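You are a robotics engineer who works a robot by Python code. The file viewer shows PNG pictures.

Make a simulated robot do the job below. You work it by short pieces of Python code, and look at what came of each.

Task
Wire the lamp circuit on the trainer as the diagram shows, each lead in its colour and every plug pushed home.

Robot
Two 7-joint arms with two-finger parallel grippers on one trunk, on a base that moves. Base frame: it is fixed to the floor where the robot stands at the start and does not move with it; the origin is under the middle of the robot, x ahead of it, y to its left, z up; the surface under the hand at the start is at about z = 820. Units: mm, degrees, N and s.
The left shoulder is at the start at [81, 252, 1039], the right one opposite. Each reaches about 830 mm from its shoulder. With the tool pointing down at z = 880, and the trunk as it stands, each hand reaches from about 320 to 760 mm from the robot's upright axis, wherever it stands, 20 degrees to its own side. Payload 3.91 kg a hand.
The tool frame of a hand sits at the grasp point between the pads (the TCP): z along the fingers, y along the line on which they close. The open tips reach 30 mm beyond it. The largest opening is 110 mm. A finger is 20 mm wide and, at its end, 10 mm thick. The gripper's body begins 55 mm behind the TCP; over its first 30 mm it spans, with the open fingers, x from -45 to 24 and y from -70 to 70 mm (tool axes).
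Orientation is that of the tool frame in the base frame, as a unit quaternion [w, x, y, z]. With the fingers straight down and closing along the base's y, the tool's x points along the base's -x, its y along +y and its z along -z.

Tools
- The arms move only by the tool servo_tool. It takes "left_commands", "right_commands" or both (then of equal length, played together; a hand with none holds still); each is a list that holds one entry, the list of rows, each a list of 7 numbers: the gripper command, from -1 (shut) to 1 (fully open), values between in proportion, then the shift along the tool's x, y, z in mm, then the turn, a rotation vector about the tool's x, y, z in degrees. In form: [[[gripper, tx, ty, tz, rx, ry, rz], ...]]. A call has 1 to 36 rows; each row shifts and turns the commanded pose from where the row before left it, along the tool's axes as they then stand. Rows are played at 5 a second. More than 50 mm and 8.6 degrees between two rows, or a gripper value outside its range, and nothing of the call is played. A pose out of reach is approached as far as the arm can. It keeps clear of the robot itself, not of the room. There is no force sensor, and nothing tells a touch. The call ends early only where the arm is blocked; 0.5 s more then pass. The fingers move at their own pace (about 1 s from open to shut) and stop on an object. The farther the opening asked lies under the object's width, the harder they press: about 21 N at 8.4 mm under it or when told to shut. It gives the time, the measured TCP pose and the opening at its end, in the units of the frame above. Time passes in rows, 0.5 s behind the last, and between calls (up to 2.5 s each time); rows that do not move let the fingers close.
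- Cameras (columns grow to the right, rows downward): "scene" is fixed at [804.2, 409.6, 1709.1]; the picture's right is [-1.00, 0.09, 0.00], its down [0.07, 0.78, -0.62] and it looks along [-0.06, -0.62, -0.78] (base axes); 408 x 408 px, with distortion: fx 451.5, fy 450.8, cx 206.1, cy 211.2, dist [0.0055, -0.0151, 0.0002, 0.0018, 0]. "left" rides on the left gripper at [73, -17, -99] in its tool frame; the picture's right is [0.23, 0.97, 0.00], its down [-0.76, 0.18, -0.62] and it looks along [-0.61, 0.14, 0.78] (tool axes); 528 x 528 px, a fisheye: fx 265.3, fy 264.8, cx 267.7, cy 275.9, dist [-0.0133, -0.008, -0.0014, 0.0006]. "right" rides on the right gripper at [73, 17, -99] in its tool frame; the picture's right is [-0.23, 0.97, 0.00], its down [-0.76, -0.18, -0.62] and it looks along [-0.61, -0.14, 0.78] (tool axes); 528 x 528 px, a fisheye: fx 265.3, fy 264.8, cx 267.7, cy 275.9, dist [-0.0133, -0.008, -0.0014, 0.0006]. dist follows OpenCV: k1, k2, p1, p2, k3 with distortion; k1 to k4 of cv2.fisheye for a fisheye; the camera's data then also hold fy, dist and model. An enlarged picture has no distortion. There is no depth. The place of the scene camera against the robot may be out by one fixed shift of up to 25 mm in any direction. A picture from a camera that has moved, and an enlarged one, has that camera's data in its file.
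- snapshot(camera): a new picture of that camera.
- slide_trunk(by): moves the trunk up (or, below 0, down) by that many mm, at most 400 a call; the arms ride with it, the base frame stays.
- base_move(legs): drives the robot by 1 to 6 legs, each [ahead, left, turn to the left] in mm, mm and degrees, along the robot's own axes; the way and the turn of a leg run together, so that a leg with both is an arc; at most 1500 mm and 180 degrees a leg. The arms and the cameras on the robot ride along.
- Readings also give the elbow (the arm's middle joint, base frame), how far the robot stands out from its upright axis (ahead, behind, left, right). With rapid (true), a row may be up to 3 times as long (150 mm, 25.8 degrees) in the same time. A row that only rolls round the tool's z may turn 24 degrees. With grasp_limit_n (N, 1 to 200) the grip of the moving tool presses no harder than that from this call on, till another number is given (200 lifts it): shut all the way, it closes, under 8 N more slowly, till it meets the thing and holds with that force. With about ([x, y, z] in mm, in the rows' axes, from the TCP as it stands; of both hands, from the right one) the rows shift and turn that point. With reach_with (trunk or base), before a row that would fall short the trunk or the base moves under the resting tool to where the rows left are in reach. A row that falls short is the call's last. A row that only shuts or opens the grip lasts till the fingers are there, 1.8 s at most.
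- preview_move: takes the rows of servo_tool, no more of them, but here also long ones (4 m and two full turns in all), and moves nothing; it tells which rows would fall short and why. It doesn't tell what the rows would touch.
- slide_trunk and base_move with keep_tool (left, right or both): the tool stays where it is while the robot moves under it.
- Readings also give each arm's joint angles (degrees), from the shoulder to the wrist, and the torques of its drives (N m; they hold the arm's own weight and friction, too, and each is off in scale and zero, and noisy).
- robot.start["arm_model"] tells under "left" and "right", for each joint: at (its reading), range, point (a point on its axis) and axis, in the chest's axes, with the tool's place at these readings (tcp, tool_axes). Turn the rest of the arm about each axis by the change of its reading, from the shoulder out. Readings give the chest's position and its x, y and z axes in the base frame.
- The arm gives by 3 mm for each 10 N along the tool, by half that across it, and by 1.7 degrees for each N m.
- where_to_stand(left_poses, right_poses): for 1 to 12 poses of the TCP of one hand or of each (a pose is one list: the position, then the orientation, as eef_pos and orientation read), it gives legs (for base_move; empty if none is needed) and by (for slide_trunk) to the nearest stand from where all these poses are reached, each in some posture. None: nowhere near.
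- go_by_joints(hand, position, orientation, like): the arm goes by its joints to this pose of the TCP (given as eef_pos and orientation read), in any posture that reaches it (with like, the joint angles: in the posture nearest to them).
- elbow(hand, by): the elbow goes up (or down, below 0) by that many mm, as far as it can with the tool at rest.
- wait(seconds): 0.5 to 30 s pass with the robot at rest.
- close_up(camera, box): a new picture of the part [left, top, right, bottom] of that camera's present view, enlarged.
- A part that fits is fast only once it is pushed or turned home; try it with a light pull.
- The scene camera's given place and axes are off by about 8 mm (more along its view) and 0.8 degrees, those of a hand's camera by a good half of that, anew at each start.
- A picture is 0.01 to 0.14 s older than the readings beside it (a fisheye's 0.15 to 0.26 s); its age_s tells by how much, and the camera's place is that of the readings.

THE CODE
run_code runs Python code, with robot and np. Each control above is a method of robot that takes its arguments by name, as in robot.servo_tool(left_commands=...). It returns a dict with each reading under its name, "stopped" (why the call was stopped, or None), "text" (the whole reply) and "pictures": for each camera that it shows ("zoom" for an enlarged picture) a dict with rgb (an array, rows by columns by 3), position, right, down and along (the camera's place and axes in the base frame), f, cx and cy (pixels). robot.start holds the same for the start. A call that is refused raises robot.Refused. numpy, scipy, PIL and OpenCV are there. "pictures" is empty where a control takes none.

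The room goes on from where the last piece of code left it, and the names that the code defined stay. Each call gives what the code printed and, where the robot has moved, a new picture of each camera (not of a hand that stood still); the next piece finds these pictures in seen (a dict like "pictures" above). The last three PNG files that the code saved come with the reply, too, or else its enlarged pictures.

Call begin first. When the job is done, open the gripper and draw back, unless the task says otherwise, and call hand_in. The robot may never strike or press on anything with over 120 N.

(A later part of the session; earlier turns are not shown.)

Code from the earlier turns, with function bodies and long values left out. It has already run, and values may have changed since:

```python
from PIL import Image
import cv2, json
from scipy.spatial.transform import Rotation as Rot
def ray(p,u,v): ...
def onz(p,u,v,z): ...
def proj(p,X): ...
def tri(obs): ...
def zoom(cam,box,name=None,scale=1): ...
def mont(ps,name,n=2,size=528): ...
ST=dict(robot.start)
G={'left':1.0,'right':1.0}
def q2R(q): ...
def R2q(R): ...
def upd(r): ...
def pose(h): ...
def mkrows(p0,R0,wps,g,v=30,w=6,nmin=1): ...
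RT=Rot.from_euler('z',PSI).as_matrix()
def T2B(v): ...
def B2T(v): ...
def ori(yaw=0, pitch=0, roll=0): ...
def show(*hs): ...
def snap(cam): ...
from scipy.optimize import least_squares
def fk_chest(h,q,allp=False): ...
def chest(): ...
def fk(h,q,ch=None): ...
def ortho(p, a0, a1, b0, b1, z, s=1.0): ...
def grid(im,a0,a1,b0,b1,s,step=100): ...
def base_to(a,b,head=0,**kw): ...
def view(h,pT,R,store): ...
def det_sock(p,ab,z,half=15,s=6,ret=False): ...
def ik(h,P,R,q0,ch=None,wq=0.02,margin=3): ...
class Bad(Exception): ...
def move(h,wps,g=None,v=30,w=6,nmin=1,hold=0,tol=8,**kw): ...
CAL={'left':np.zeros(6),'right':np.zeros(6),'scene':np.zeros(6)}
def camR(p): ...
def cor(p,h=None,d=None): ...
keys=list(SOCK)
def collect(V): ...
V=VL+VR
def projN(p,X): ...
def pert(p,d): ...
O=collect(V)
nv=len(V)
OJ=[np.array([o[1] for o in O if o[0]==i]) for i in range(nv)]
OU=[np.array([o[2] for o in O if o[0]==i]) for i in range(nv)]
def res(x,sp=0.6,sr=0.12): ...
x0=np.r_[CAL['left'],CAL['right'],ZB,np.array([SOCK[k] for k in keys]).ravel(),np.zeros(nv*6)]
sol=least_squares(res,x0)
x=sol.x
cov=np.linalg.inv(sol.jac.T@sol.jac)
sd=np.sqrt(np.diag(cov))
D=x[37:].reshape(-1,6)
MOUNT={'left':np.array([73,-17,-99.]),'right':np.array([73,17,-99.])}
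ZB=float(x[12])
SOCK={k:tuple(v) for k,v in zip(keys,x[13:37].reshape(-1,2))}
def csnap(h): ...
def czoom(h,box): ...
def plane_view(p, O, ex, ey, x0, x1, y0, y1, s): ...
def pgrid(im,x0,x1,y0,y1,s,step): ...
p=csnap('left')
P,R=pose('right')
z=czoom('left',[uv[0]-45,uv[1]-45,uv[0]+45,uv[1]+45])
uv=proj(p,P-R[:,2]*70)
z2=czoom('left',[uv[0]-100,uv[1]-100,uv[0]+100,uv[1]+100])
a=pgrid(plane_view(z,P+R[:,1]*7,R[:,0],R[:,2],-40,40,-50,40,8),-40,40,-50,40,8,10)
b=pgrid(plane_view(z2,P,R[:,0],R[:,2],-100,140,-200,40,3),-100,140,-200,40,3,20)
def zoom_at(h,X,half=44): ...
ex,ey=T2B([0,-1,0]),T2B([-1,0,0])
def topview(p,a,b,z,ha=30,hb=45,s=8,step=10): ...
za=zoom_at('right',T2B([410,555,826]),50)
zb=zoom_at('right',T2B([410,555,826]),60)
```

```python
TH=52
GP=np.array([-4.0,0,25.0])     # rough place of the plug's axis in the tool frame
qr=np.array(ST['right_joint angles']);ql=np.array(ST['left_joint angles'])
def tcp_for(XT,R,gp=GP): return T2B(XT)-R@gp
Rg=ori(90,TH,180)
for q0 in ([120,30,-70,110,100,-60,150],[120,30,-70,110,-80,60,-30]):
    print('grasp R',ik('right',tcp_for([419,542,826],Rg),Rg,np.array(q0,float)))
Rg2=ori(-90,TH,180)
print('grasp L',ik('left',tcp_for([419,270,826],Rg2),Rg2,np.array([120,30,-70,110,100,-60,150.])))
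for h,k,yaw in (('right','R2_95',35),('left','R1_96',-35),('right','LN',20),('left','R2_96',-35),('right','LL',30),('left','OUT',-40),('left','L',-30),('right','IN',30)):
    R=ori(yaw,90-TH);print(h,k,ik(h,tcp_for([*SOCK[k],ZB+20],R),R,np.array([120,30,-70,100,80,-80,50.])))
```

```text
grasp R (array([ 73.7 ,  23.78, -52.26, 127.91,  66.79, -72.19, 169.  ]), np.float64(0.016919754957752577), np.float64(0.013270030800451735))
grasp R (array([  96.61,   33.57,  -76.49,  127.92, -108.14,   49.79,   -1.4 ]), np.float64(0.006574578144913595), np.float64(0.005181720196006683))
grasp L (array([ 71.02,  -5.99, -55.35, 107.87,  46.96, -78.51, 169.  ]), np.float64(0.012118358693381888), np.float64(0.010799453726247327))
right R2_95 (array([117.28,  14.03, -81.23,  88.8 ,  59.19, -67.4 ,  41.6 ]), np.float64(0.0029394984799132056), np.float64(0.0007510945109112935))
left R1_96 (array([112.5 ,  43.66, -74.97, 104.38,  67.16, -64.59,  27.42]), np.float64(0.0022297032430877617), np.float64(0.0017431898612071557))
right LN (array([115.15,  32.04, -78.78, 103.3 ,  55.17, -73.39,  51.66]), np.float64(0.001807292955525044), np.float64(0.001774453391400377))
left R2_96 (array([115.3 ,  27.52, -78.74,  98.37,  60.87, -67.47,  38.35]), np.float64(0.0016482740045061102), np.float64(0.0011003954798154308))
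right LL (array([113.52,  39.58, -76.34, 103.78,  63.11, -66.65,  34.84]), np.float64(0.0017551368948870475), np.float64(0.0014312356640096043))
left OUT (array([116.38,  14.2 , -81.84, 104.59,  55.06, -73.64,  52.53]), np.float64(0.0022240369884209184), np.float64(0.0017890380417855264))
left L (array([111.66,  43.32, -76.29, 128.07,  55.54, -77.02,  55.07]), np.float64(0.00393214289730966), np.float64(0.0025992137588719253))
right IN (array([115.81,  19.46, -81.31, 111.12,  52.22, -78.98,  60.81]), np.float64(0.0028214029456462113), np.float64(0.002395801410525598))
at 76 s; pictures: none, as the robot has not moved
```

```python
move('right',[(T2B([440,500,1000]),ori(10,15)),(T2B([470,330,1060]),ori(30,45))]);show('right')
Pt,Rt=T2B([480,400,1030]),ori(60,50,150)
q,e1,e2=ik('right',Pt,Rt,np.array([115,40,-75,125,-100,50,-20.]));print(q,e1,e2)
Pt,Rt=T2B([470,330,1060]),ori(30,45,90)
q,e1,e2=ik('right',Pt,Rt,np.array([125,40,-75,125,-100,50,-20.]));print(q,e1,e2)
try:
    r=upd(robot.go_by_joints(hand='right',position=[float(x) for x in Pt],orientation=R2q(Rt),like=[float(x) for x in q]))
except robot.Refused as e: print('refused',e)
show()
```

```text
right pT [ 468.02  329.99 1062.4 ] z [ 0.61  0.36 -0.71] x [-0.61 -0.36 -0.71] w 38.2 q [150  58 -79 139  87 -74  56] elb [ 295.  -34. 1128.]
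t 78.2 baseT [ 43.77 487.54] -0.4 trunk [-296.0, 218.0] out [515.0, 316.0, 632.0, 587.0] chestT [ 109.31  488.14 1045.7 ]
[126.07  52.07 -67.2  133.19 -92.04  60.69  -4.16] 0.0024049609018536966 0.0011904111780513987
[142.09  57.07 -71.81 138.84 -94.67  77.57 -33.73] 0.002988313635758971 0.001033975331535077
left pT [ 502.68  758.99 1070.  ] z [ 0.44 -0.37 -0.82] x [-0.63  0.53 -0.57] w 109.9 q [142  72 -74 123 105 -81  16] elb [ 251. 1043. 1086.]
right pT [ 469.75  329.52 1059.4 ] z [ 0.61  0.35 -0.71] x [-0.5   0.87 -0.  ] w 38.2 q [139  56 -69 139 -96  79 -34] elb [ 316.  -27. 1104.]
t 83.5 baseT [ 43.84 487.61] -0.4 trunk [-296.0, 218.0] out [515.0, 316.0, 632.0, 585.0] chestT [ 109.28  488.57 1049.4 ]
at 83 s; pictures: scene, right
```

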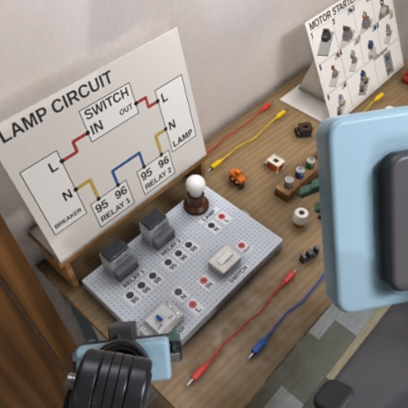

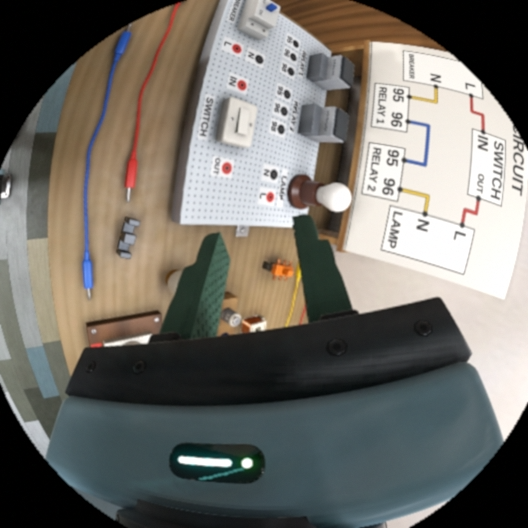

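```python
th=np.radians(TH);PD=np.array([np.cos(th),0,np.sin(th)]);DD=np.array([-np.sin(th),0,np.cos(th)])
FACE=36*PD+22*DD
def gw(w): return float(w/55-1)
Rg=ori(90,TH,180)
Pg=T2B([418.5,561.5,826])-Rg@FACE;print(B2T(Pg))
move('right',[(Pg+[0,0,140]+T2B([20,-60,0]),ori(80,50,170)),(Pg+[0,0,35],Rg)],g=gw(30),hold=2);show('right')
za=zoom_at('right',T2B([418,555,826]),50)
Image.fromarray(topview(za,418,555,826)).save('a.png')
```

```text
[418.5 525.5 848. ]
right pT [417.22 525.24 883.  ] z [ 0.    0.79 -0.61] x [-0.01  0.61  0.79] w 30.6 q [ 108   34  -80  129 -103   47    3] elb [406.  68. 962.]
t 87.0 baseT [ 43.77 487.54] -0.4 trunk [-296.0, 218.0] out [515.0, 316.0, 632.0, 481.0] chestT [ 110.17  487.9  1046.4 ]
at 87 s; pictures: scene, right, a.png
```

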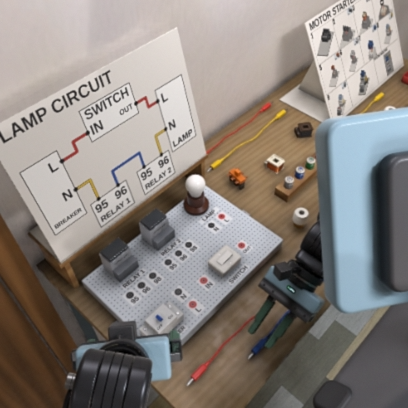

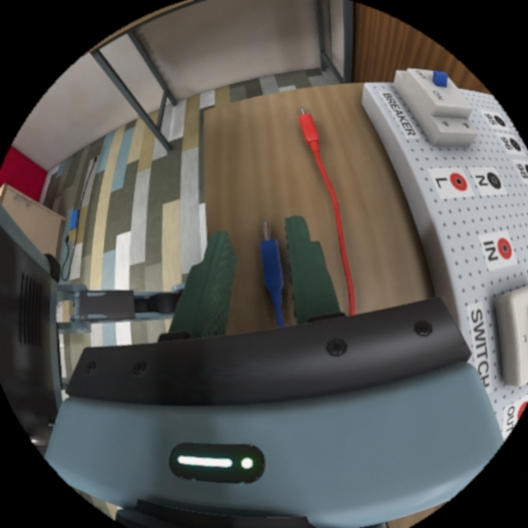

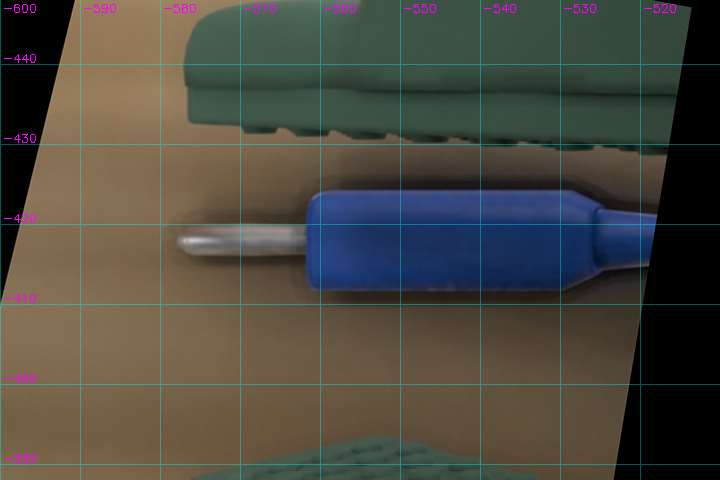

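```python
# nominal camera mount rotation in the tool frame, averaged from the stored views
MR={h:Rot.from_matrix(np.array([p['tcp'][1].T@camR(p) for p in V if p['hand']==h])).mean().as_matrix() for h in('left','right')}
MP={h:np.mean([p['tcp'][1].T@(p['position']-p['tcp'][0]) for p in V if p['hand']==h],0) for h in('left','right')}
print(MP);print(MR['left'].T*100);print(MR['right'].T*100)
m=(MR['left']+np.diag([1,-1,1])@MR['right']@np.diag([-1,1,1]))/2;U,_,Vt=np.linalg.svd(m);MR['left']=U@Vt;MR['right']=np.diag([1,-1,1])@MR['left']@np.diag([-1,1,1])
MOUNT={'left':np.array([73.2,-17.1,-99.]),'right':np.array([73.2,17.1,-99.])}
def tool_from_cam(h,pc):
    # pc: a corrected picture; gives the tool pose that belongs to it
    d=CAL[h];C=camR(pc)@Rot.from_rotvec(np.radians(d[3:])).as_matrix().T;pos=pc['position']-C@d[:3]
    R=C@MR[h].T;return pos-R@MOUNT[h],R
def best(h):
    P1,R1=pose(h);P2,R2=tool_from_cam(h,csnap(h))
    return 0.45*P1+0.55*P2,Rot.from_matrix(np.array([R1,R2])).mean().as_matrix()
def nudge(h,dT,g=None,n=None,hold=1,rot=None,about=None,v=10,**kw):
    # shift by dT (table frame), turn by rot (table frame rotation vector, degrees) about a point in the tool frame
    if g is not None: G[h]=g
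    P,R=pose(h);d=T2B(dT);R1=R;P1=P+d
    if rot is not None:
        R1=Rot.from_rotvec(np.radians(T2B(rot))).as_matrix()@R
        if about is not None: P1=P1+R@about-R1@about
    rows=mkrows(P,R,[(P1,R1)],G[h],v,4,n or 1)+[[G[h],0,0,0,0,0,0]]*hold
    r=upd(robot.servo_tool(**{h+'_commands':[rows]},**kw));return r
P,R=best('right');print(B2T(P))
nudge('right',B2T(Pg-P)+[0,0,8]);P,R=best('right');print(B2T(P),B2T(pose('right')[0]))
za=zoom_at('right',T2B([418,555,826]),50)
Image.fromarray(topview(za,418,555,826)).save('a.png')
```

```text
{'left': array([ 73.43, -17.61, -98.82]), 'right': array([ 73.61,  16.79, -98.58])}
[[ 22.64  97.4    0.16]
 [-76.12  17.8  -62.36]
 [-60.77  14.    78.18]]
[[-22.65  97.4   -0.  ]
 [-76.2  -17.72 -62.29]
 [-60.67 -14.1   78.23]]
[417.7  525.2  883.37]
[417.71 527.89 857.03] [418.33 526.92 857.6 ]
at 88 s; pictures: scene, right, a.png
```

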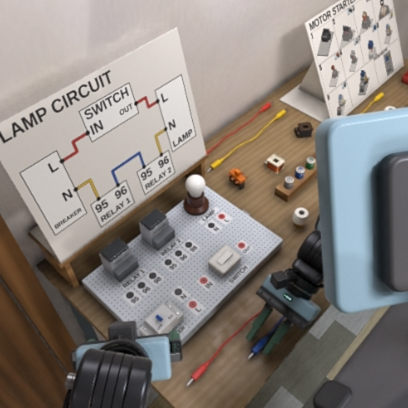

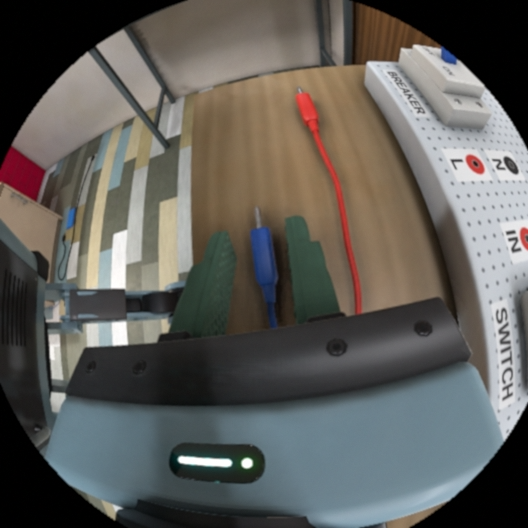

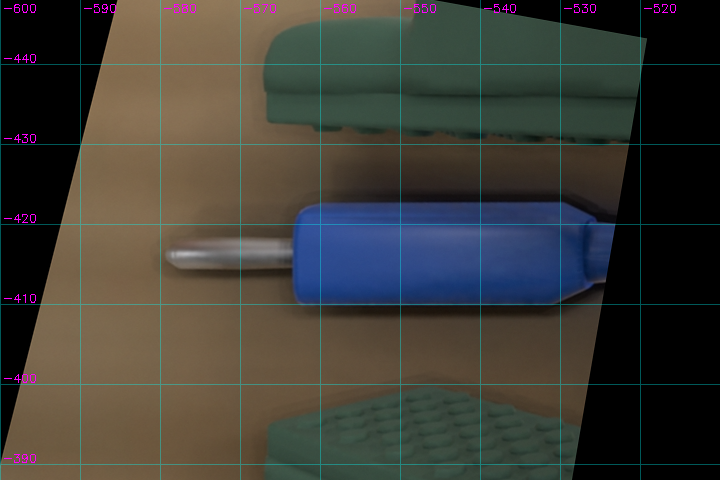

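```python
nudge('right',[0,-2,-8.5],n=2);P,R=best('right');print(B2T(P))
nudge('right',[0,0,0],g=-1,hold=3);print(ST['right_gripper_width'],B2T(best('right')[0]))
nudge('right',[0,0,50]);show('right')
P,R=best('right');za=zoom_at('right',P+R@FACE,50)
def toolview(h,z,half=30,s=10):
    # the plane through the plug's axis and the closing direction
    P,R=tool_from_cam(h,z);return pgrid(plane_view(z,P+R@(22*DD),R[:,1],-R@PD,-20,20,-65,5,s),-20,20,-65,5,s,10)
Image.fromarray(toolview('right',za)).save('a.png')
```

```text
[419.98 525.43 849.53]
10.9 [419.97 525.46 849.55]
right pT [420.39 525.47 897.9 ] z [ 0.    0.79 -0.61] x [-0.01  0.61  0.79] w 10.9 q [ 109   34  -79  129 -101   48    3] elb [405.  71. 968.]
t 91.7 baseT [ 43.84 487.61] -0.4 trunk [-296.0, 218.0] out [515.0, 316.0, 632.0, 480.0] chestT [ 110.24  487.98 1046.9 ]
at 92 s; pictures: scene, right, a.png
```

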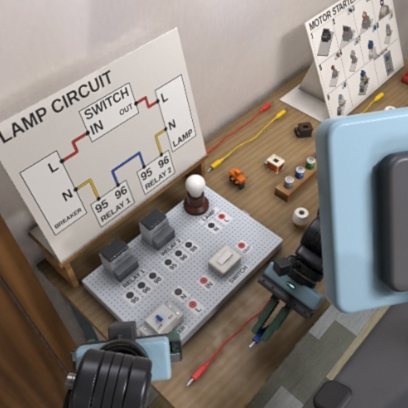

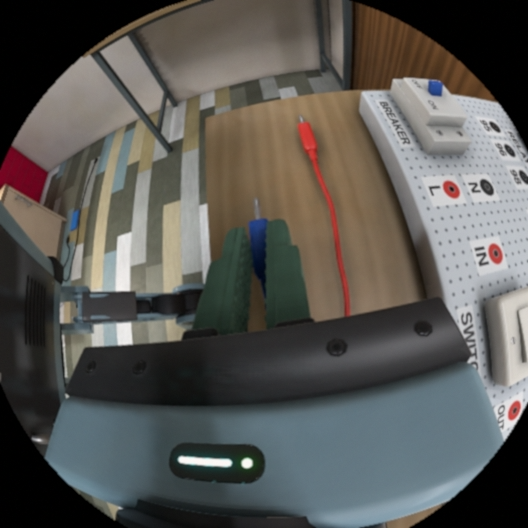

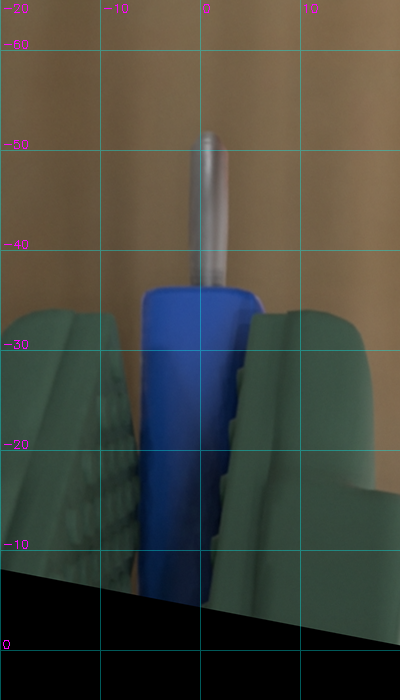

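```python
wps=[(T2B([420,480,980]),ori(90,55,180)),(T2B([425,400,1070]),ori(80,65,180)),(T2B([440,370,1130]),ori(70,75,180)),(T2B([470,420,1210]),ori(55,85,180))]
q=np.array(ST['right_joint angles'])
for P,R in wps:
    q,e1,e2=ik('right',P,R,q);print(q,round(e1,1),round(e2,1))
def prev(h,wps,**k):
    p,R=pose(h);rows=mkrows(p,R,wps,G[h],40,8)
    return robot.preview_move(**{h+'_commands':[rows[:36]]})['text']
print(prev('right',wps))
```

```text
[114.08  42.02 -68.37 132.44 -84.06  50.99  -1.23] 0.0 0.0
[115.58  59.07 -54.81 136.34 -70.32  47.21  -1.49] 0.0 0.0
[117.97  65.5  -50.25 136.51 -72.62  40.1    7.  ] 0.0 0.0
[ 125.81   47.51  -47.92  133.98 -111.24   51.31   46.64] 0.0 0.0
every row is in reach
at 92 s; pictures: scene
```

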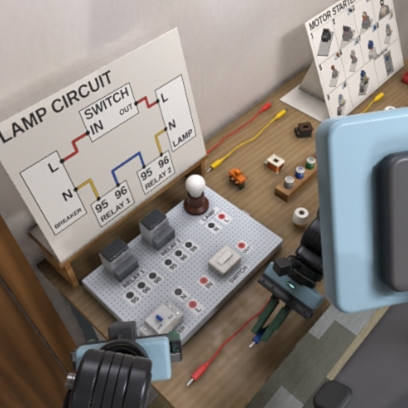

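```python
move('right',wps,v=18,w=4,hold=3);show('right')
move('left',(T2B([480,700,1050]),ori(-70,45)),hold=3);show('left')
```

```text
right pT [ 471.16  417.32 1210.6 ] z [ 0.57  0.81 -0.09] x [0.05 0.07 1.  ] w 10.9 q [ 133   51  -56  134 -110   46   49] elb [ 344.   -9. 1085.]
t 97.0 baseT [ 43.91 487.55] -0.4 trunk [-296.0, 218.0] out [515.0, 316.0, 631.0, 571.0] chestT [ 108.39  488.02 1044.1 ]
left pT [ 478.79  700.03 1051.2 ] z [ 0.24 -0.66 -0.71] x [-0.24  0.67 -0.71] w 109.9 q [134  73 -71 125 120 -67 -13] elb [ 255. 1048. 1064.]
t 99.0 baseT [ 43.84 487.61] -0.4 trunk [-296.0, 218.0] out [502.0, 316.0, 633.0, 571.0] chestT [ 108.39  488.02 1044.1 ]
at 99 s; pictures: scene, right, left
```

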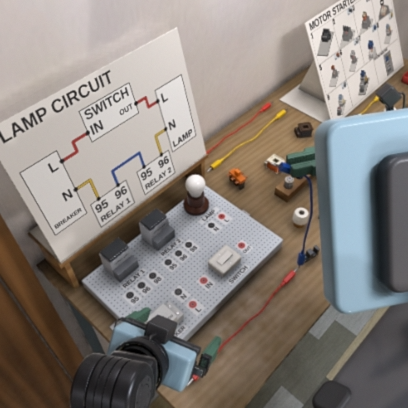

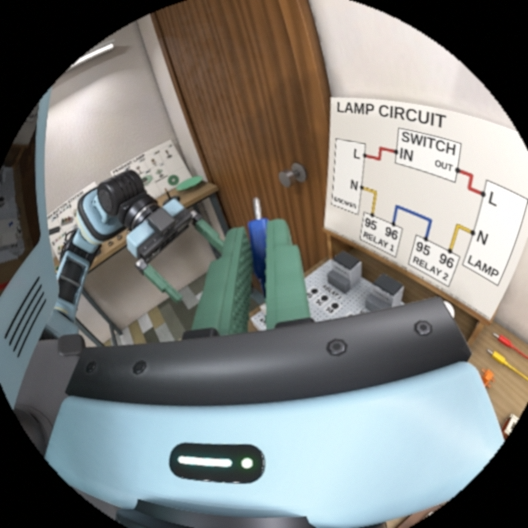

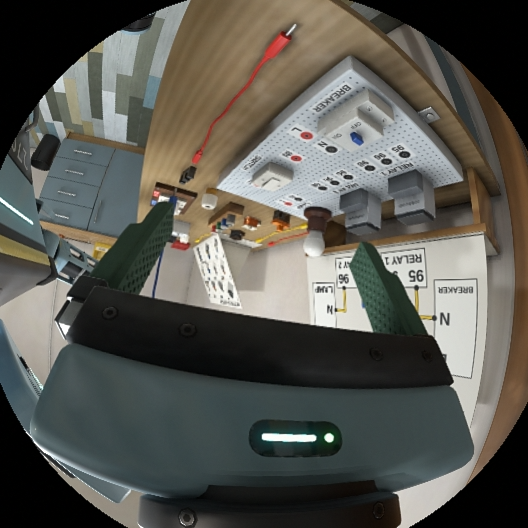

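```python
def pnp(obs,h,d0=None,prior=None):
    # obs: list of (raw picture, X, uv); gives the 6-vector correction in the camera frame
    def f(d):
        out=[(proj(cor(p,d=d),X)-uv)*(265/p['f'])/0.03 for p,X,uv in obs]
        return np.concatenate(out+[(d-d0)/prior])
    s=least_squares(f,d0,loss='soft_l1',f_scale=2);return s.x,np.sqrt((f(s.x)[:-6]**2).mean())*0.03
def SX(k,dz=0): return T2B([*SOCK[k],ZB+dz])
man={'L':(194,304),'N':(178,292),'IN':(204,281),'OUT':(242,245),'LL':(222,217),'LN':(211,226),'R1_95':(130,295),'R2_98':(189,245)}
Ssc=snap('scene')
CAL['scene'],e=pnp([(Ssc,SX(k),np.array(uv,float)) for k,uv in man.items()],'scene',np.zeros(6),np.array([1,1,1,.04,.04,.04]));print(CAL['scene'],e)
zs=[dict(robot.close_up(camera='scene',box=b)['pictures']['zoom']) for b in ([115,235,215,335],[155,195,255,295])]
for it in range(2):
    obs=[]
    for z in zs:
        for k in keys:
            o=det_sock(cor(z,'scene'),SOCK[k],ZB)
            if o: obs.append((z,SX(k),o[0]))
    CAL['scene'],e=pnp(obs,'scene',CAL['scene'],np.array([20,20,20,1,1,1.]));print(len(obs),CAL['scene'],e)
P,R=pose('right')
move('right',(T2B([490,520,1225]),ori(55,85,180)),v=15,hold=3);show('right')
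move('left',(T2B([470,600,1010]),ori(-60,38)),g=gw(40),hold=3);show('left')
```

```text
[-12.66  -0.23  12.32   0.39  -0.44  -0.25] 0.2637911235175142
16 [-11.42  -0.53  18.64   0.29  -0.47  -0.25] 0.008283197685316204
16 [-11.33  -0.48  18.69   0.29  -0.47  -0.25] 0.00797868578465746
right pT [ 489.33  521.94 1225.2 ] z [ 0.58  0.81 -0.09] x [0.05 0.07 1.  ] w 10.9 q [ 137   30  -61  124 -125   53   59] elb [ 413.   89. 1116.]
t 101.3 baseT [ 43.91 487.55] -0.4 trunk [-296.0, 218.0] out [502.0, 316.0, 633.0, 470.0] chestT [ 108.46  488.1  1044.  ]
left pT [ 470.5  601.6 1005.6] z [ 0.32 -0.53 -0.79] x [-0.39  0.68 -0.62] w 40.1 q [138  55 -79 133  97 -65  23] elb [ 339.  992. 1093.]
t 103.0 baseT [ 43.84 487.61] -0.4 trunk [-296.0, 218.0] out [474.0, 316.0, 577.0, 470.0] chestT [ 109.55  487.52 1045.3 ]
at 103 s; pictures: scene, right, left, 111_zoom.png, 112_zoom.png
```

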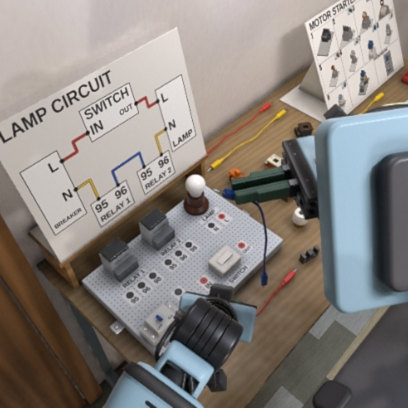

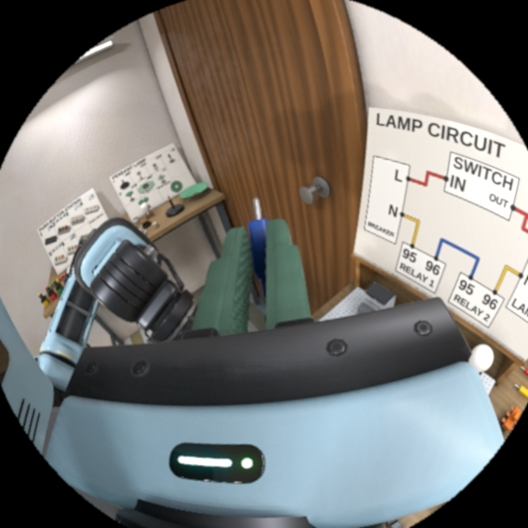

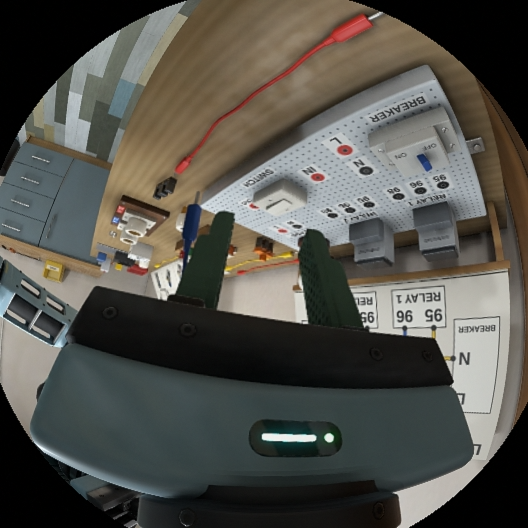

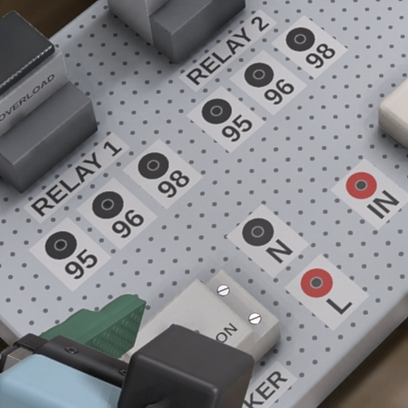

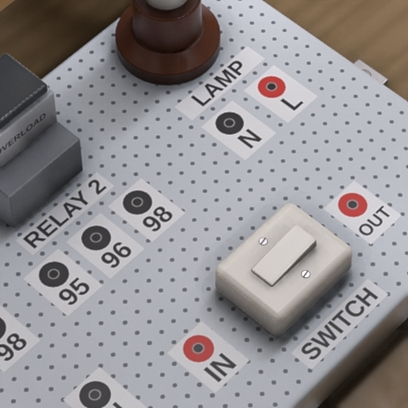

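```python
def sight(h,X,half=30,s=10,p=None,up=None,halfx=None,step=5):
    # an upright enlarged view of the point X, with a mm grid on the plane through X across the line of sight
    if p is None: p=csnap(h)
    X=np.array(X,float);d=X-p['position'];dist=np.linalg.norm(d);d/=dist
    up=np.array([0,0,1.]) if up is None else up
    ex=np.cross(d,up);ex/=np.linalg.norm(ex);ey=np.cross(d,ex)
    hx=halfx or half
    c=np.array([proj(p,X+i*hx*ex+j*half*ey) for i in(-1,1) for j in(-1,1)])
    lo,hi=c.min(0),c.max(0);m=(lo+hi)/2;r=max((hi-lo).max()/2*1.15,20);N=p['rgb'].shape[0]
    m=np.clip(m,r,N-1-r)
    z=czoom(h,[m[0]-r,m[1]-r,m[0]+r,m[1]+r])
    im=plane_view(z,X,ex,ey,-hx,hx,-half,half,s)
    return dict(z=z,X=X,ex=ex,ey=ey,im=im,hx=hx,hy=half,s=s,o=z['position'],step=step,h=h)
def gim(v): return pgrid(v['im'],-v['hx'],v['hx'],-v['hy'],v['hy'],v['s'],v['step']) if v['step'] else v['im']
def save(vs,name='a.png'): Image.fromarray(np.hstack([gim(v) if isinstance(v,dict) else v for v in vs])).save(name)
def vray(v,x,y):
    d=v['X']+x*v['ex']+y*v['ey']-v['o'];return v['o'],d/np.linalg.norm(d)
def vtri(obs):
    A=np.zeros((3,3));b=np.zeros(3);rs=[]
    for v,x,y in obs:
        o,d=vray(v,x,y);M=np.eye(3)-np.outer(d,d);A+=M;b+=M@o;rs.append((o,M))
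    X=np.linalg.solve(A,b);return X,np.round([np.linalg.norm(M@(X-o)) for o,M in rs],2)
def vproj(v,X):
    n=np.cross(v['ex'],v['ey']);d=X-v['o'];Y=v['o']+d*(((v['X']-v['o'])@n)/(d@n))[...,None]-v['X']
    return np.stack([Y@v['ex'],Y@v['ey']],-1)
pl=csnap('left');ps=csnap('scene')
X,e=tri([(pl,193,215),(ps,264,279)]);print(B2T(X),e)
v1=sight('left',X,45,8,halfx=30,step=10);v2=sight('scene',X,45,8,halfx=30,step=10);save([v1,v2])
```

```text
[471.5  477.16 940.24] [np.float64(0.11576959934101959), np.float64(0.11576959934102385)]
at 104 s; pictures: a.png
```

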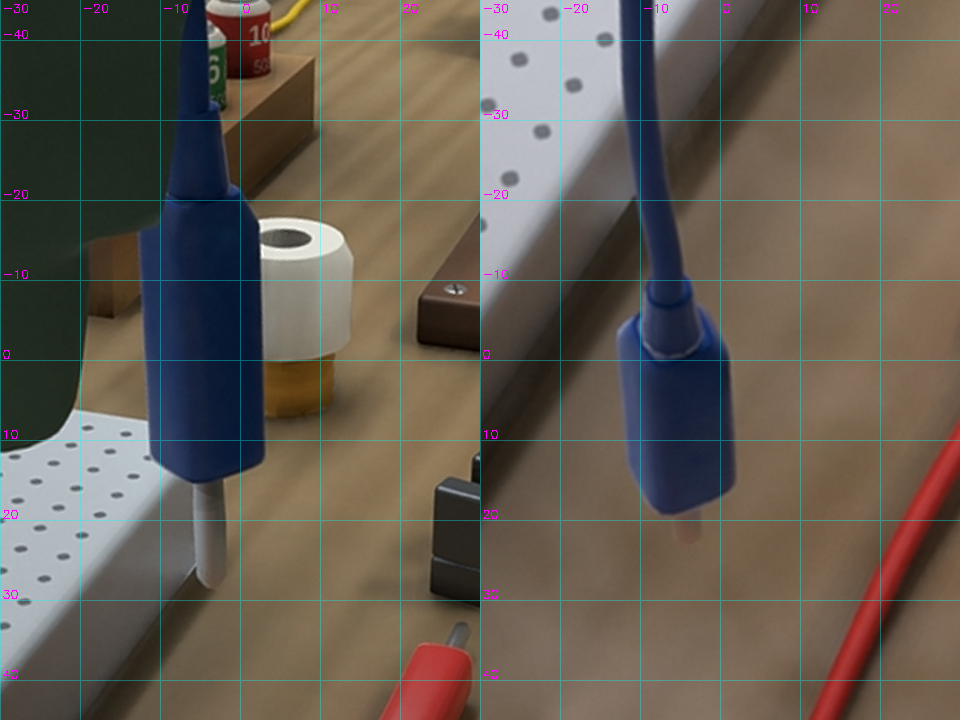

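```python
PL=dict(w=12.0,rc=2.8,L1=31.0,L2=35.0,wt=8.0)
def ring(w,rc,n=5):
    o=[]
    for k in range(4):
        c=np.array([[1,1],[-1,1],[-1,-1],[1,-1]][k])*(w/2-rc)
        for a in np.linspace(0,np.pi/2,n): o.append(c+rc*np.array([np.cos(a+k*np.pi/2),np.sin(a+k*np.pi/2)]))
    return np.array(o)
def body_pts(pl=PL):
    r=ring(pl['w'],pl['rc']);t=ring(pl['wt'],pl['wt']*0.35)
    return np.vstack([np.c_[r,np.zeros(len(r))],np.c_[r,np.full(len(r),pl['L1'])],np.c_[t,np.full(len(t),pl['L2'])]])
# plug frame: origin in the middle of the front face, z from the pin toward the cable
def colorness(im,col):
    f=cv2.GaussianBlur(im.astype(np.float32),(0,0),1.0);r,g,b=f[...,0],f[...,1],f[...,2];S=r+g+b+15
    if col=='blue': return (b-np.maximum(r,g))/S/0.10
    if col=='red': return (r-np.maximum(g,b))/S/0.22
    if col=='yellow': return (np.minimum(r,g)-b)/S/0.22
def hull(v,F,R,pl=PL):
    uv=vproj(v,F+body_pts(pl)@R.T);idx=cv2.convexHull(uv.astype(np.float32),returnPoints=False)[:,0];return uv[idx]
def sdist(H,Q):
    A=H;B=np.roll(H,-1,0);E=B-A;Ln=np.linalg.norm(E,axis=1);ok=Ln>1e-4;A,E,Ln=A[ok],E[ok],Ln[ok]
    n=np.c_[E[:,1],-E[:,0]]/Ln[:,None];n*=np.sign(((A-H.mean(0))*n).sum(1))[:,None]
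    return ((Q[:,None]-A[None])*n[None]).sum(-1).max(1)
def edge_pts(v,H,col,rng,top):
    from scipy.ndimage import map_coordinates as mc
    if v.get('col')!=col: v['c']=colorness(v['im'],col);v['col']=col;v['f']=cv2.GaussianBlur(v['im'].astype(np.float32),(0,0),0.8)
    B=np.roll(H,-1,0);E=B-H;Ln=np.linalg.norm(E,axis=1);cs=np.r_[0,np.cumsum(Ln)];out=[]
    ts=np.arange(-rng,rng+.01,0.1)
    for t in np.arange(0,cs[-1],0.8):
        i=np.searchsorted(cs,t,'right')-1;q=H[i]+E[i]*(t-cs[i])/Ln[i];n=np.array([E[i,1],-E[i,0]])/Ln[i];n*=np.sign((H[i]-H.mean(0))@n)
        if min(np.linalg.norm(q-tp) for tp in top)<4.6: continue
        L=q+ts[:,None]*n;co=[(L[:,1]+v['hy'])*v['s'],(L[:,0]+v['hx'])*v['s']]
        c=mc(v['c'],co,order=1,cval=-9)
        if c.min()<-5: continue
        k=np.where((c[:-1]>1)&(c[1:]<=1))[0]
        if len(k)==0: continue
        k=k[np.argmin(np.abs(ts[k]))]
        # refine on the strongest colour step close by
        L2=L[k]+np.arange(-1.2,1.21,0.1)[:,None]*n;co=[(L2[:,1]+v['hy'])*v['s'],(L2[:,0]+v['hx'])*v['s']]
        rgb=np.stack([mc(v['f'][...,j],co,order=1) for j in range(3)],1);o=rgb[-1]
        if o[1]>o[0]*1.12 and o[1]>o[2]*1.04 and o.sum()<400 and v.get('occl',True): continue   # a finger
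        gr=np.linalg.norm(np.diff(rgb,axis=0),axis=1)[5:-5]**2
        if gr.sum()<1: continue
        out.append((((L2[:-1]+L2[1:])/2)[5:-5]*gr[:,None]).sum(0)/gr.sum())
    return np.array(out).reshape(-1,2)
def fit_plug(vs,F,R,col,tips=(),rngs=(6,3,1.5,1.2),prior=(20,20,20,20,20,60),extra=None):
    F0,R0_=F.copy(),R.copy();x=np.zeros(6)
    def up(x): return F0+x[:3],R0_@Rot.from_rotvec(np.radians(x[3:])).as_matrix()
    for rng in rngs:
        F,R=up(x);Q=[edge_pts(v,hull(v,F,R),col,rng,vproj(v,F+np.outer([37,41,45],R[:,2]))) for v in vs]
        def f(x):
            F,R=up(x);o=[sdist(hull(v,F,R),q)/0.15 for v,q in zip(vs,Q) if len(q)]
            o+=[(vproj(v,F-17.5*R[:,2])-[a,b])/0.1 for v,a,b in tips]
            if extra: o.append(extra(F,R))
            return np.concatenate(o+[x/prior])
        s=least_squares(f,x,loss='cauchy' if rng<2 else 'soft_l1',f_scale=1.5,diff_step=None,x_scale=[1,1,1,2,2,5]);x=s.x
    F,R=up(x)
    for v,q in zip(vs,Q): v['Q']=q
    print('fit: pts',[len(q) for q in Q],'med',[round(float(np.median(np.abs(sdist(hull(v,F,R),q)))),2) for v,q in zip(vs,Q) if len(q)])
    return F,R
def overlay(v,F,R,marks=()):
    im=gim(v).copy();px=lambda a:tuple(np.round((np.array(a)+[v['hx'],v['hy']])*v['s']*16).astype(int).tolist())
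    H=hull(v,F,R)
    for a,b in zip(H,np.roll(H,-1,0)): cv2.line(im,px(a),px(b),(0,255,0),1,cv2.LINE_AA,4)
    for q in v.get('Q',[]): cv2.circle(im,px(q),16,(255,255,255),-1,cv2.LINE_AA,4)
    for X in (F-18*R[:,2],F+45*R[:,2]): cv2.circle(im,px(vproj(v,X)),48,(0,255,0),1,cv2.LINE_AA,4)
    for X in marks: cv2.drawMarker(im,tuple(int(round(c/16)) for c in px(vproj(v,X))),(255,0,255),cv2.MARKER_CROSS,14,1)
    return im
def plugR(axis,yaw):
    z=axis/np.linalg.norm(axis);x=T2B([np.cos(np.radians(yaw)),np.sin(np.radians(yaw)),0]);x=x-z*(x@z);x/=np.linalg.norm(x);return np.array([x,np.cross(z,x),z]).T
def pinfo(F,R):
    x=B2T(R[:,0]);z=B2T(R[:,2]);print('face',B2T(F),'tip',B2T(F-18*R[:,2]),'lean(a,b) deg',np.degrees(np.arcsin(z[:2])),'flat yaw',round((np.degrees(np.arctan2(x[1],x[0]))+45)%90-45,1))
upd(robot.wait(seconds=4))
ims=[]
for i in range(3):
    v1=sight('left',X,45,8,halfx=25,step=10);ims.append(v1);upd(robot.wait(seconds=0.6))
v2=sight('scene',X,45,8,halfx=25,step=10);save(ims+[v2])
```

```text
at 110 s; pictures: scene, a.png
```

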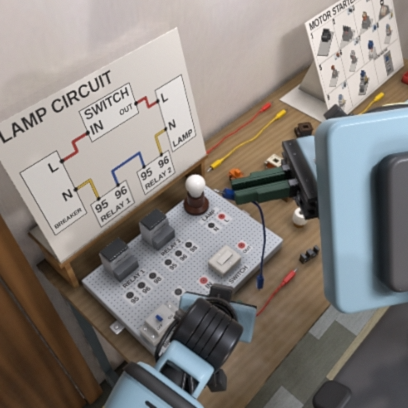

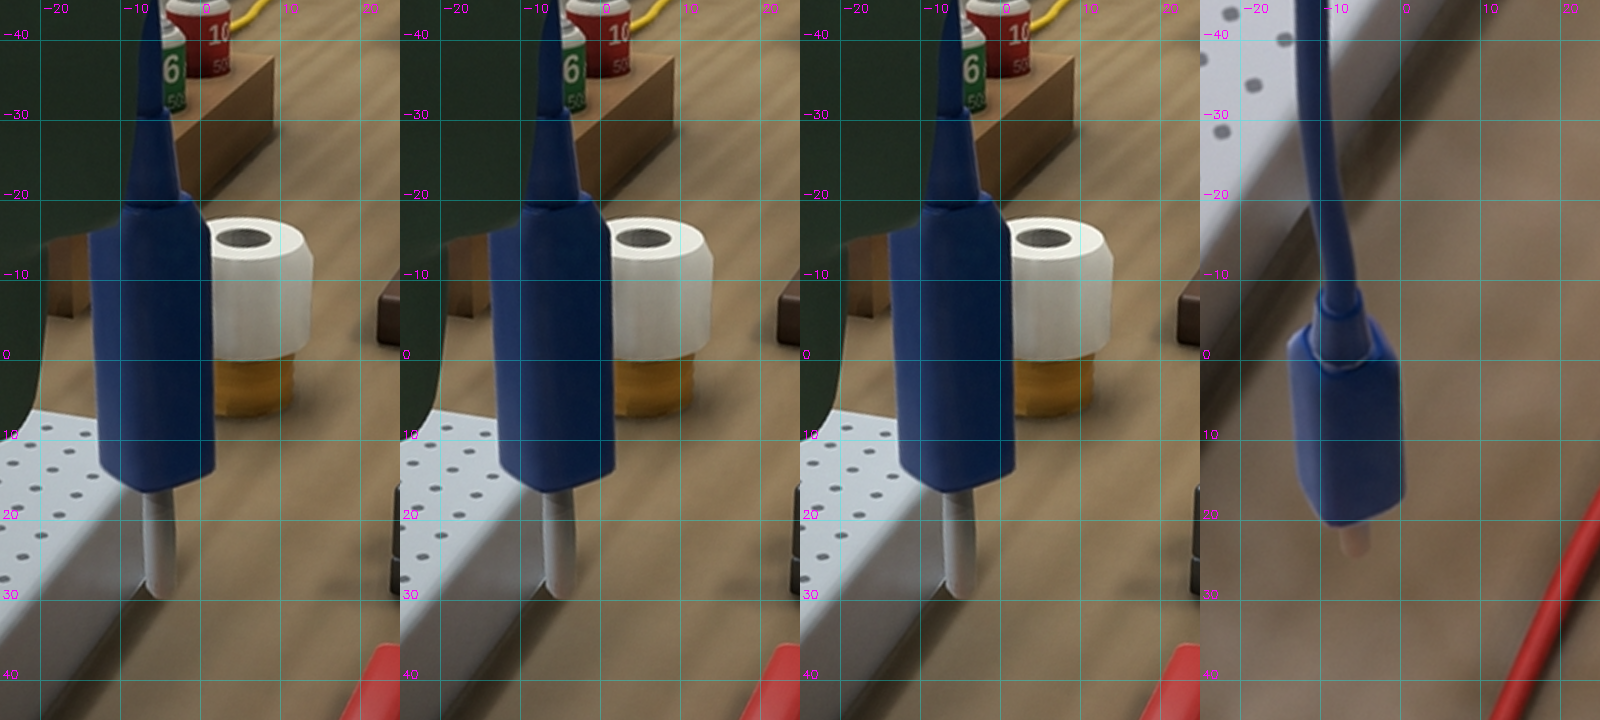

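```python
tip,e=vtri([(v1,-5,29.5),(v2,-5.5,24.5)]);top,e2=vtri([(v1,-6.4,-31.5),(v2,-7.6,-7.5)]);print(B2T(tip),e,B2T(top),e2,np.linalg.norm(top-tip))
ax=(top-tip)/np.linalg.norm(top-tip)
F,Rp=fit_plug([v1,v2],tip+18*ax,plugR(ax,-45),'blue');pinfo(F,Rp)
save([overlay(v,F,Rp) for v in(v1,v2)])
```

```text
[470.59 491.97 914.49] [0.9 0.9] [471.5  492.9  977.34] [0.46 0.46] 62.85795377683278
fit: pts [104, 49] med [0.07, 0.17]
face [473.82 486.54 929.45] tip [473.22 486.98 911.47] lean(a,b) deg [ 1.91 -1.41] flat yaw -41.2
at 110 s; pictures: a.png
```

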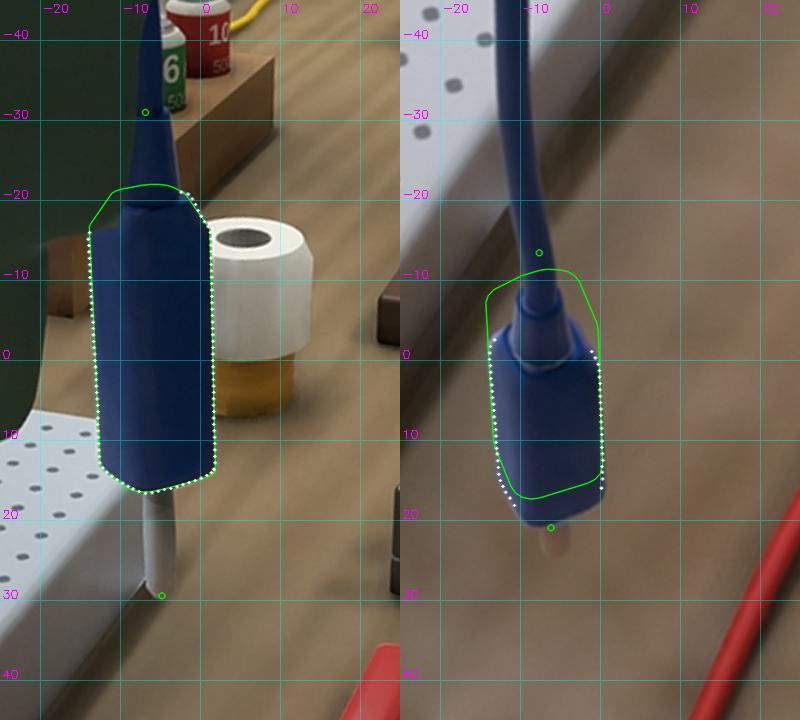

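```python
LOC={}
_upd0=upd
def upd(r):
    LOC.clear();return _upd0(r)
def applyloc(p,h):
    if h in LOC:
        p=dict(p);p.update(LOC[h])
    return p
def csnap(h):
    p=dict(snap(h));p['hand']=h;return applyloc(cor(p),h)
def czoom(h,box):
    p=dict(robot.close_up(camera=h,box=[float(x) for x in box])['pictures']['zoom']);p['hand']=h;return applyloc(cor(p),h)
USED=set()
def locate(h,zoom=False,verbose=True):
    LOC.pop(h,None);p=csnap(h);pics=[p]
    if zoom:
        todo=[k for k in keys if k not in USED];pics=[]
        uv={k:proj(p,SX(k)) for k in todo};todo=[k for k in todo if np.hypot(*(uv[k]-[267,276]))<235 and uv[k][1]<330 and 25<uv[k][0]<503 and uv[k][1]>25]
        while todo:
            c=uv[todo[0]];grp=[k for k in todo if np.abs(uv[k]-c).max()<90];U=np.array([uv[k] for k in grp]);m=(U.min(0)+U.max(0))/2
            r=max((U.max(0)-U.min(0)).max()/2+30,44);m=np.clip(m,r,527-r)
            pics.append(czoom(h,[m[0]-r,m[1]-r,m[0]+r,m[1]+r]));todo=[k for k in todo if k not in grp]
    d=np.zeros(6);obs=[]
    for it in range(2):
        obs=[]
        for z in pics:
            for k in keys:
                if k in USED: continue
                o=det_sock(pert(z,d),SOCK[k],ZB)
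                if o: obs.append((z,k,o[0]))
        if not obs: break
        def f(d): return np.concatenate([(proj(pert(z,d),SX(k))-uv)*(265/z['f'])/0.07 for z,k,uv in obs]+[d/[.7,.7,.7,.11,.11,.11]])
        s=least_squares(f,d,loss='soft_l1',f_scale=2);d=s.x
    q=pert(p,d);LOC[h]={k:q[k] for k in('position','right','down','along')}
    if verbose: print('locate',h,len(obs),'d',d,'rms px',round(float(np.sqrt((f(d)[:-6]**2).mean())*.07),3) if obs else None)
    return csnap(h)
locate('left');locate('left',True)
v1=sight('left',X+T2B([0,15,0]),45,8,halfx=25,step=10);v2=sight('scene',X+T2B([0,15,0]),45,8,halfx=25,step=10)
F,Rp=fit_plug([v1,v2],tip+18*ax,plugR(ax,-42),'blue',rngs=(3,2,1.5,1.2));pinfo(F,Rp)
save([overlay(v,F,Rp) for v in(v1,v2)])
```

```text
locate left 11 d [-0.24  0.11  0.48 -0.07  0.07 -0.11] rms px 0.055
locate left 14 d [-0.1   0.25  0.79  0.05  0.14 -0.21] rms px 0.056
fit: pts [98, 73] med [0.05, 0.12]
face [470.64 491.32 933.35] tip [470.41 490.76 915.36] lean(a,b) deg [0.74 1.79] flat yaw 44.0
at 110 s; pictures: a.png
```

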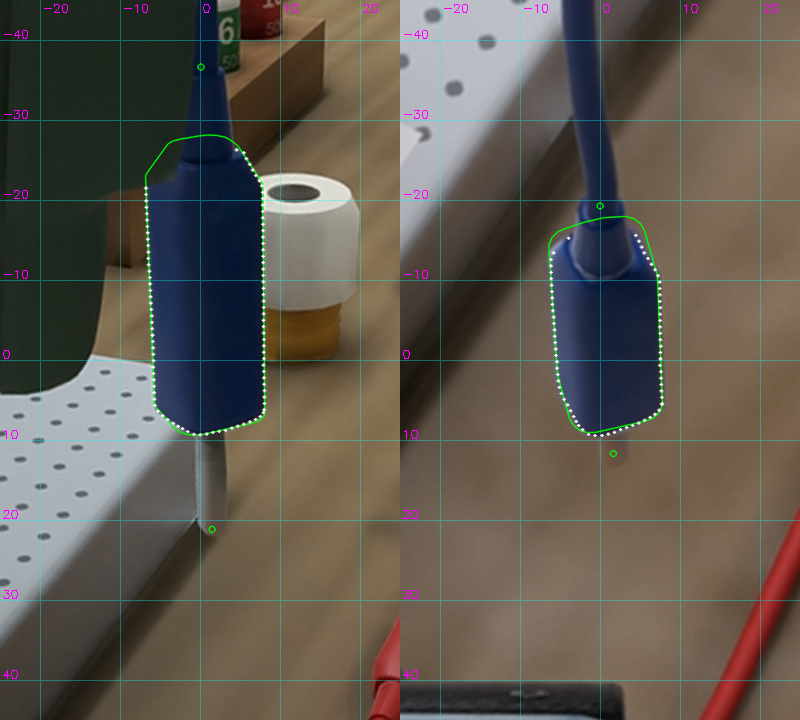

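```python
def grasp_pose(F,Rp,yaw,dd=19,pp=36.5):
    # the tool pose for a plug with face F and frame Rp, the approach nearest to this yaw
    want=T2B([np.cos(np.radians(yaw)),np.sin(np.radians(yaw)),0])
    c=max([Rp[:,0],-Rp[:,0],Rp[:,1],-Rp[:,1]],key=lambda u:u@want)
    p=-Rp[:,2];W=np.array([p,c,np.cross(p,c)]).T;Tl=np.array([PD,DD,np.cross(PD,DD)]).T
    R=W@Tl.T;return F-R@(pp*PD+dd*DD),R,c
Pg,Rg,c=grasp_pose(F,Rp,-45);print(B2T(Pg),B2T(c),ik('left',Pg-45*c,Rg,np.array(ST['left_joint angles'])))
move('left',(Pg-40*c,Rg),g=gw(40),v=15,hold=2);show('left')
locate('left',True)
v1=sight('left',F+15*Rp[:,2],40,8,halfx=30,step=10);v2=sight('scene',F+15*Rp[:,2],40,8,halfx=30,step=10)
F,Rp=fit_plug([v1,v2],F,Rp,'blue',rngs=(3,2,1.5,1.2));pinfo(F,Rp)
save([overlay(v,F,Rp) for v in(v1,v2)])
```

```text
[457.92 506.13 969.57] [ 0.69 -0.72  0.01] (array([138.1 ,  40.3 , -83.12, 141.  ,  78.75, -70.09,  61.77]), np.float64(5.843934504360232), np.float64(2.0791484608017297))
left pT [430.33 534.42 972.4 ] z [ 0.41 -0.47 -0.78] x [-0.55  0.55 -0.63] w 40.1 q [139  40 -84 142  76 -69  64] elb [ 396.  929. 1108.]
t 111.9 baseT [ 43.84 487.61] -0.4 trunk [-296.0, 218.0] out [474.0, 316.0, 511.0, 469.0] chestT [ 109.57  488.58 1044.4 ]
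locate left 10 d [ 0.25 -0.43  0.73  0.03  0.37 -0.26] rms px 0.053
fit: pts [96, 53] med [0.07, 0.18]
face [471.63 492.06 933.47] tip [472.45 490.58 915.55] lean(a,b) deg [-2.61  4.72] flat yaw -42.3
at 112 s; pictures: scene, left, a.png
```

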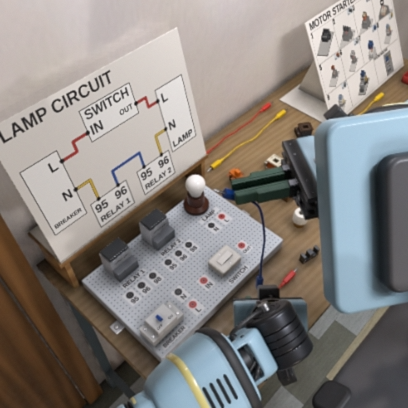

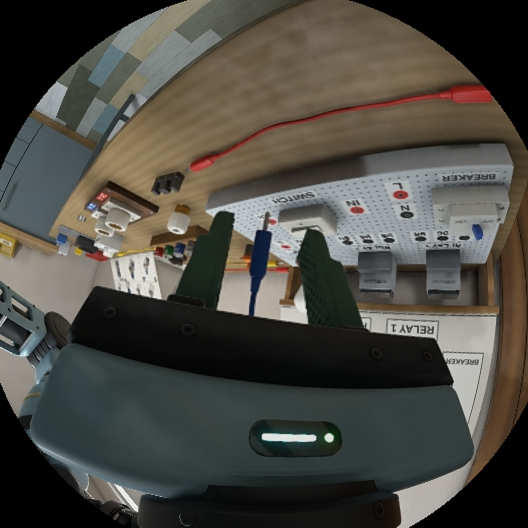

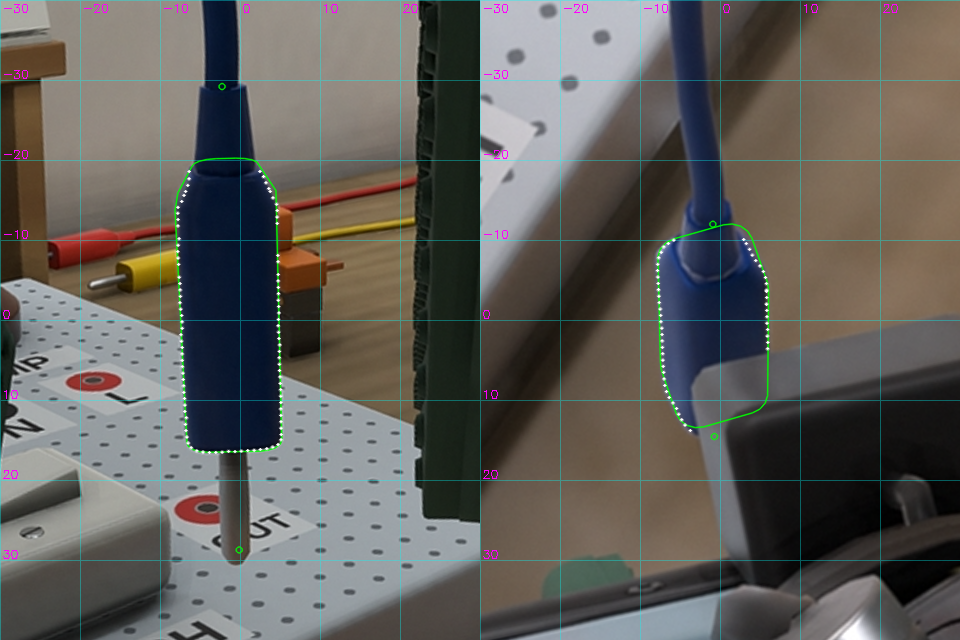

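```python
F=T2B([471,491.6,933.4])
P,R=tool_from_cam('left',csnap('left'));loc=R.T@(F-P);print(loc@PD,loc@DD,loc[1])
d=(F-R@(36.5*PD+19*DD))-P;print(B2T(d))
nudge('left',B2T(d),v=8,hold=2)
locate('left',True);P,R=tool_from_cam('left',csnap('left'));loc=R.T@(F-P);print(loc@PD,loc@DD,loc[1])
v1=sight('left',F+15*Rp[:,2],40,8,halfx=30,step=10);save([v1])
```

```text
39.35320062325806 57.85304260759626 1.7801745616327238
[ 28.   -27.04  -2.4 ]
locate left 11 d [ 0.31 -0.45  0.14 -0.    0.09 -0.2 ] rms px 0.071
35.85528585719912 18.622052982722405 1.6643056099829132
at 113 s; pictures: scene, left, a.png
```

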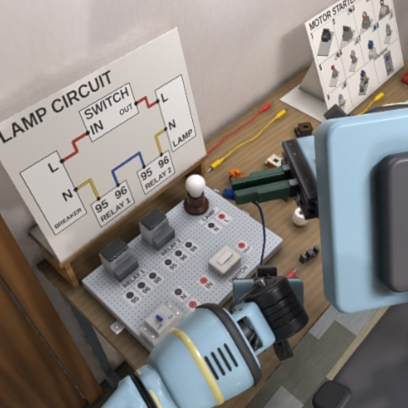

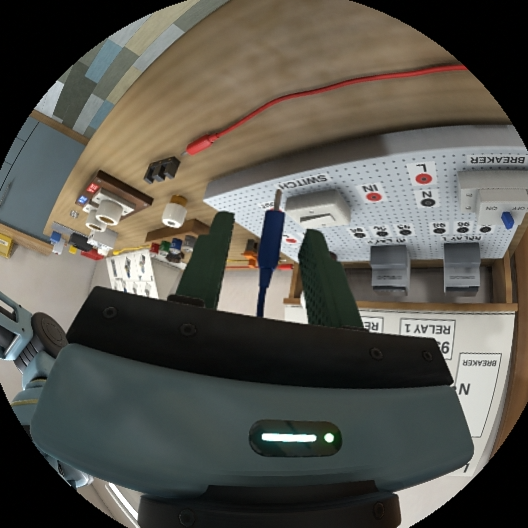

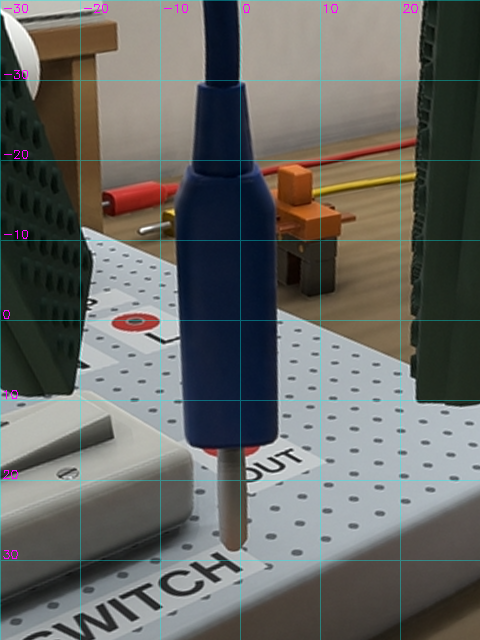

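```python
P,R=pose('left')
nudge('left',B2T(R[:,1]*2.8),hold=1)
nudge('left',[0,0,0],g=gw(18),hold=3)
nudge('left',[0,0,0],g=-1,hold=3);print(ST['left_gripper_width'])
locate('left',True);P,R=tool_from_cam('left',csnap('left'))
za=zoom_at('left',P+R@FACE,50)
Image.fromarray(toolview('left',za)).save('a.png')
```

```text
12.0
locate left 11 d [-0.68  0.09  0.52 -0.09  0.16 -0.14] rms px 0.064
at 116 s; pictures: scene, left, a.png
```

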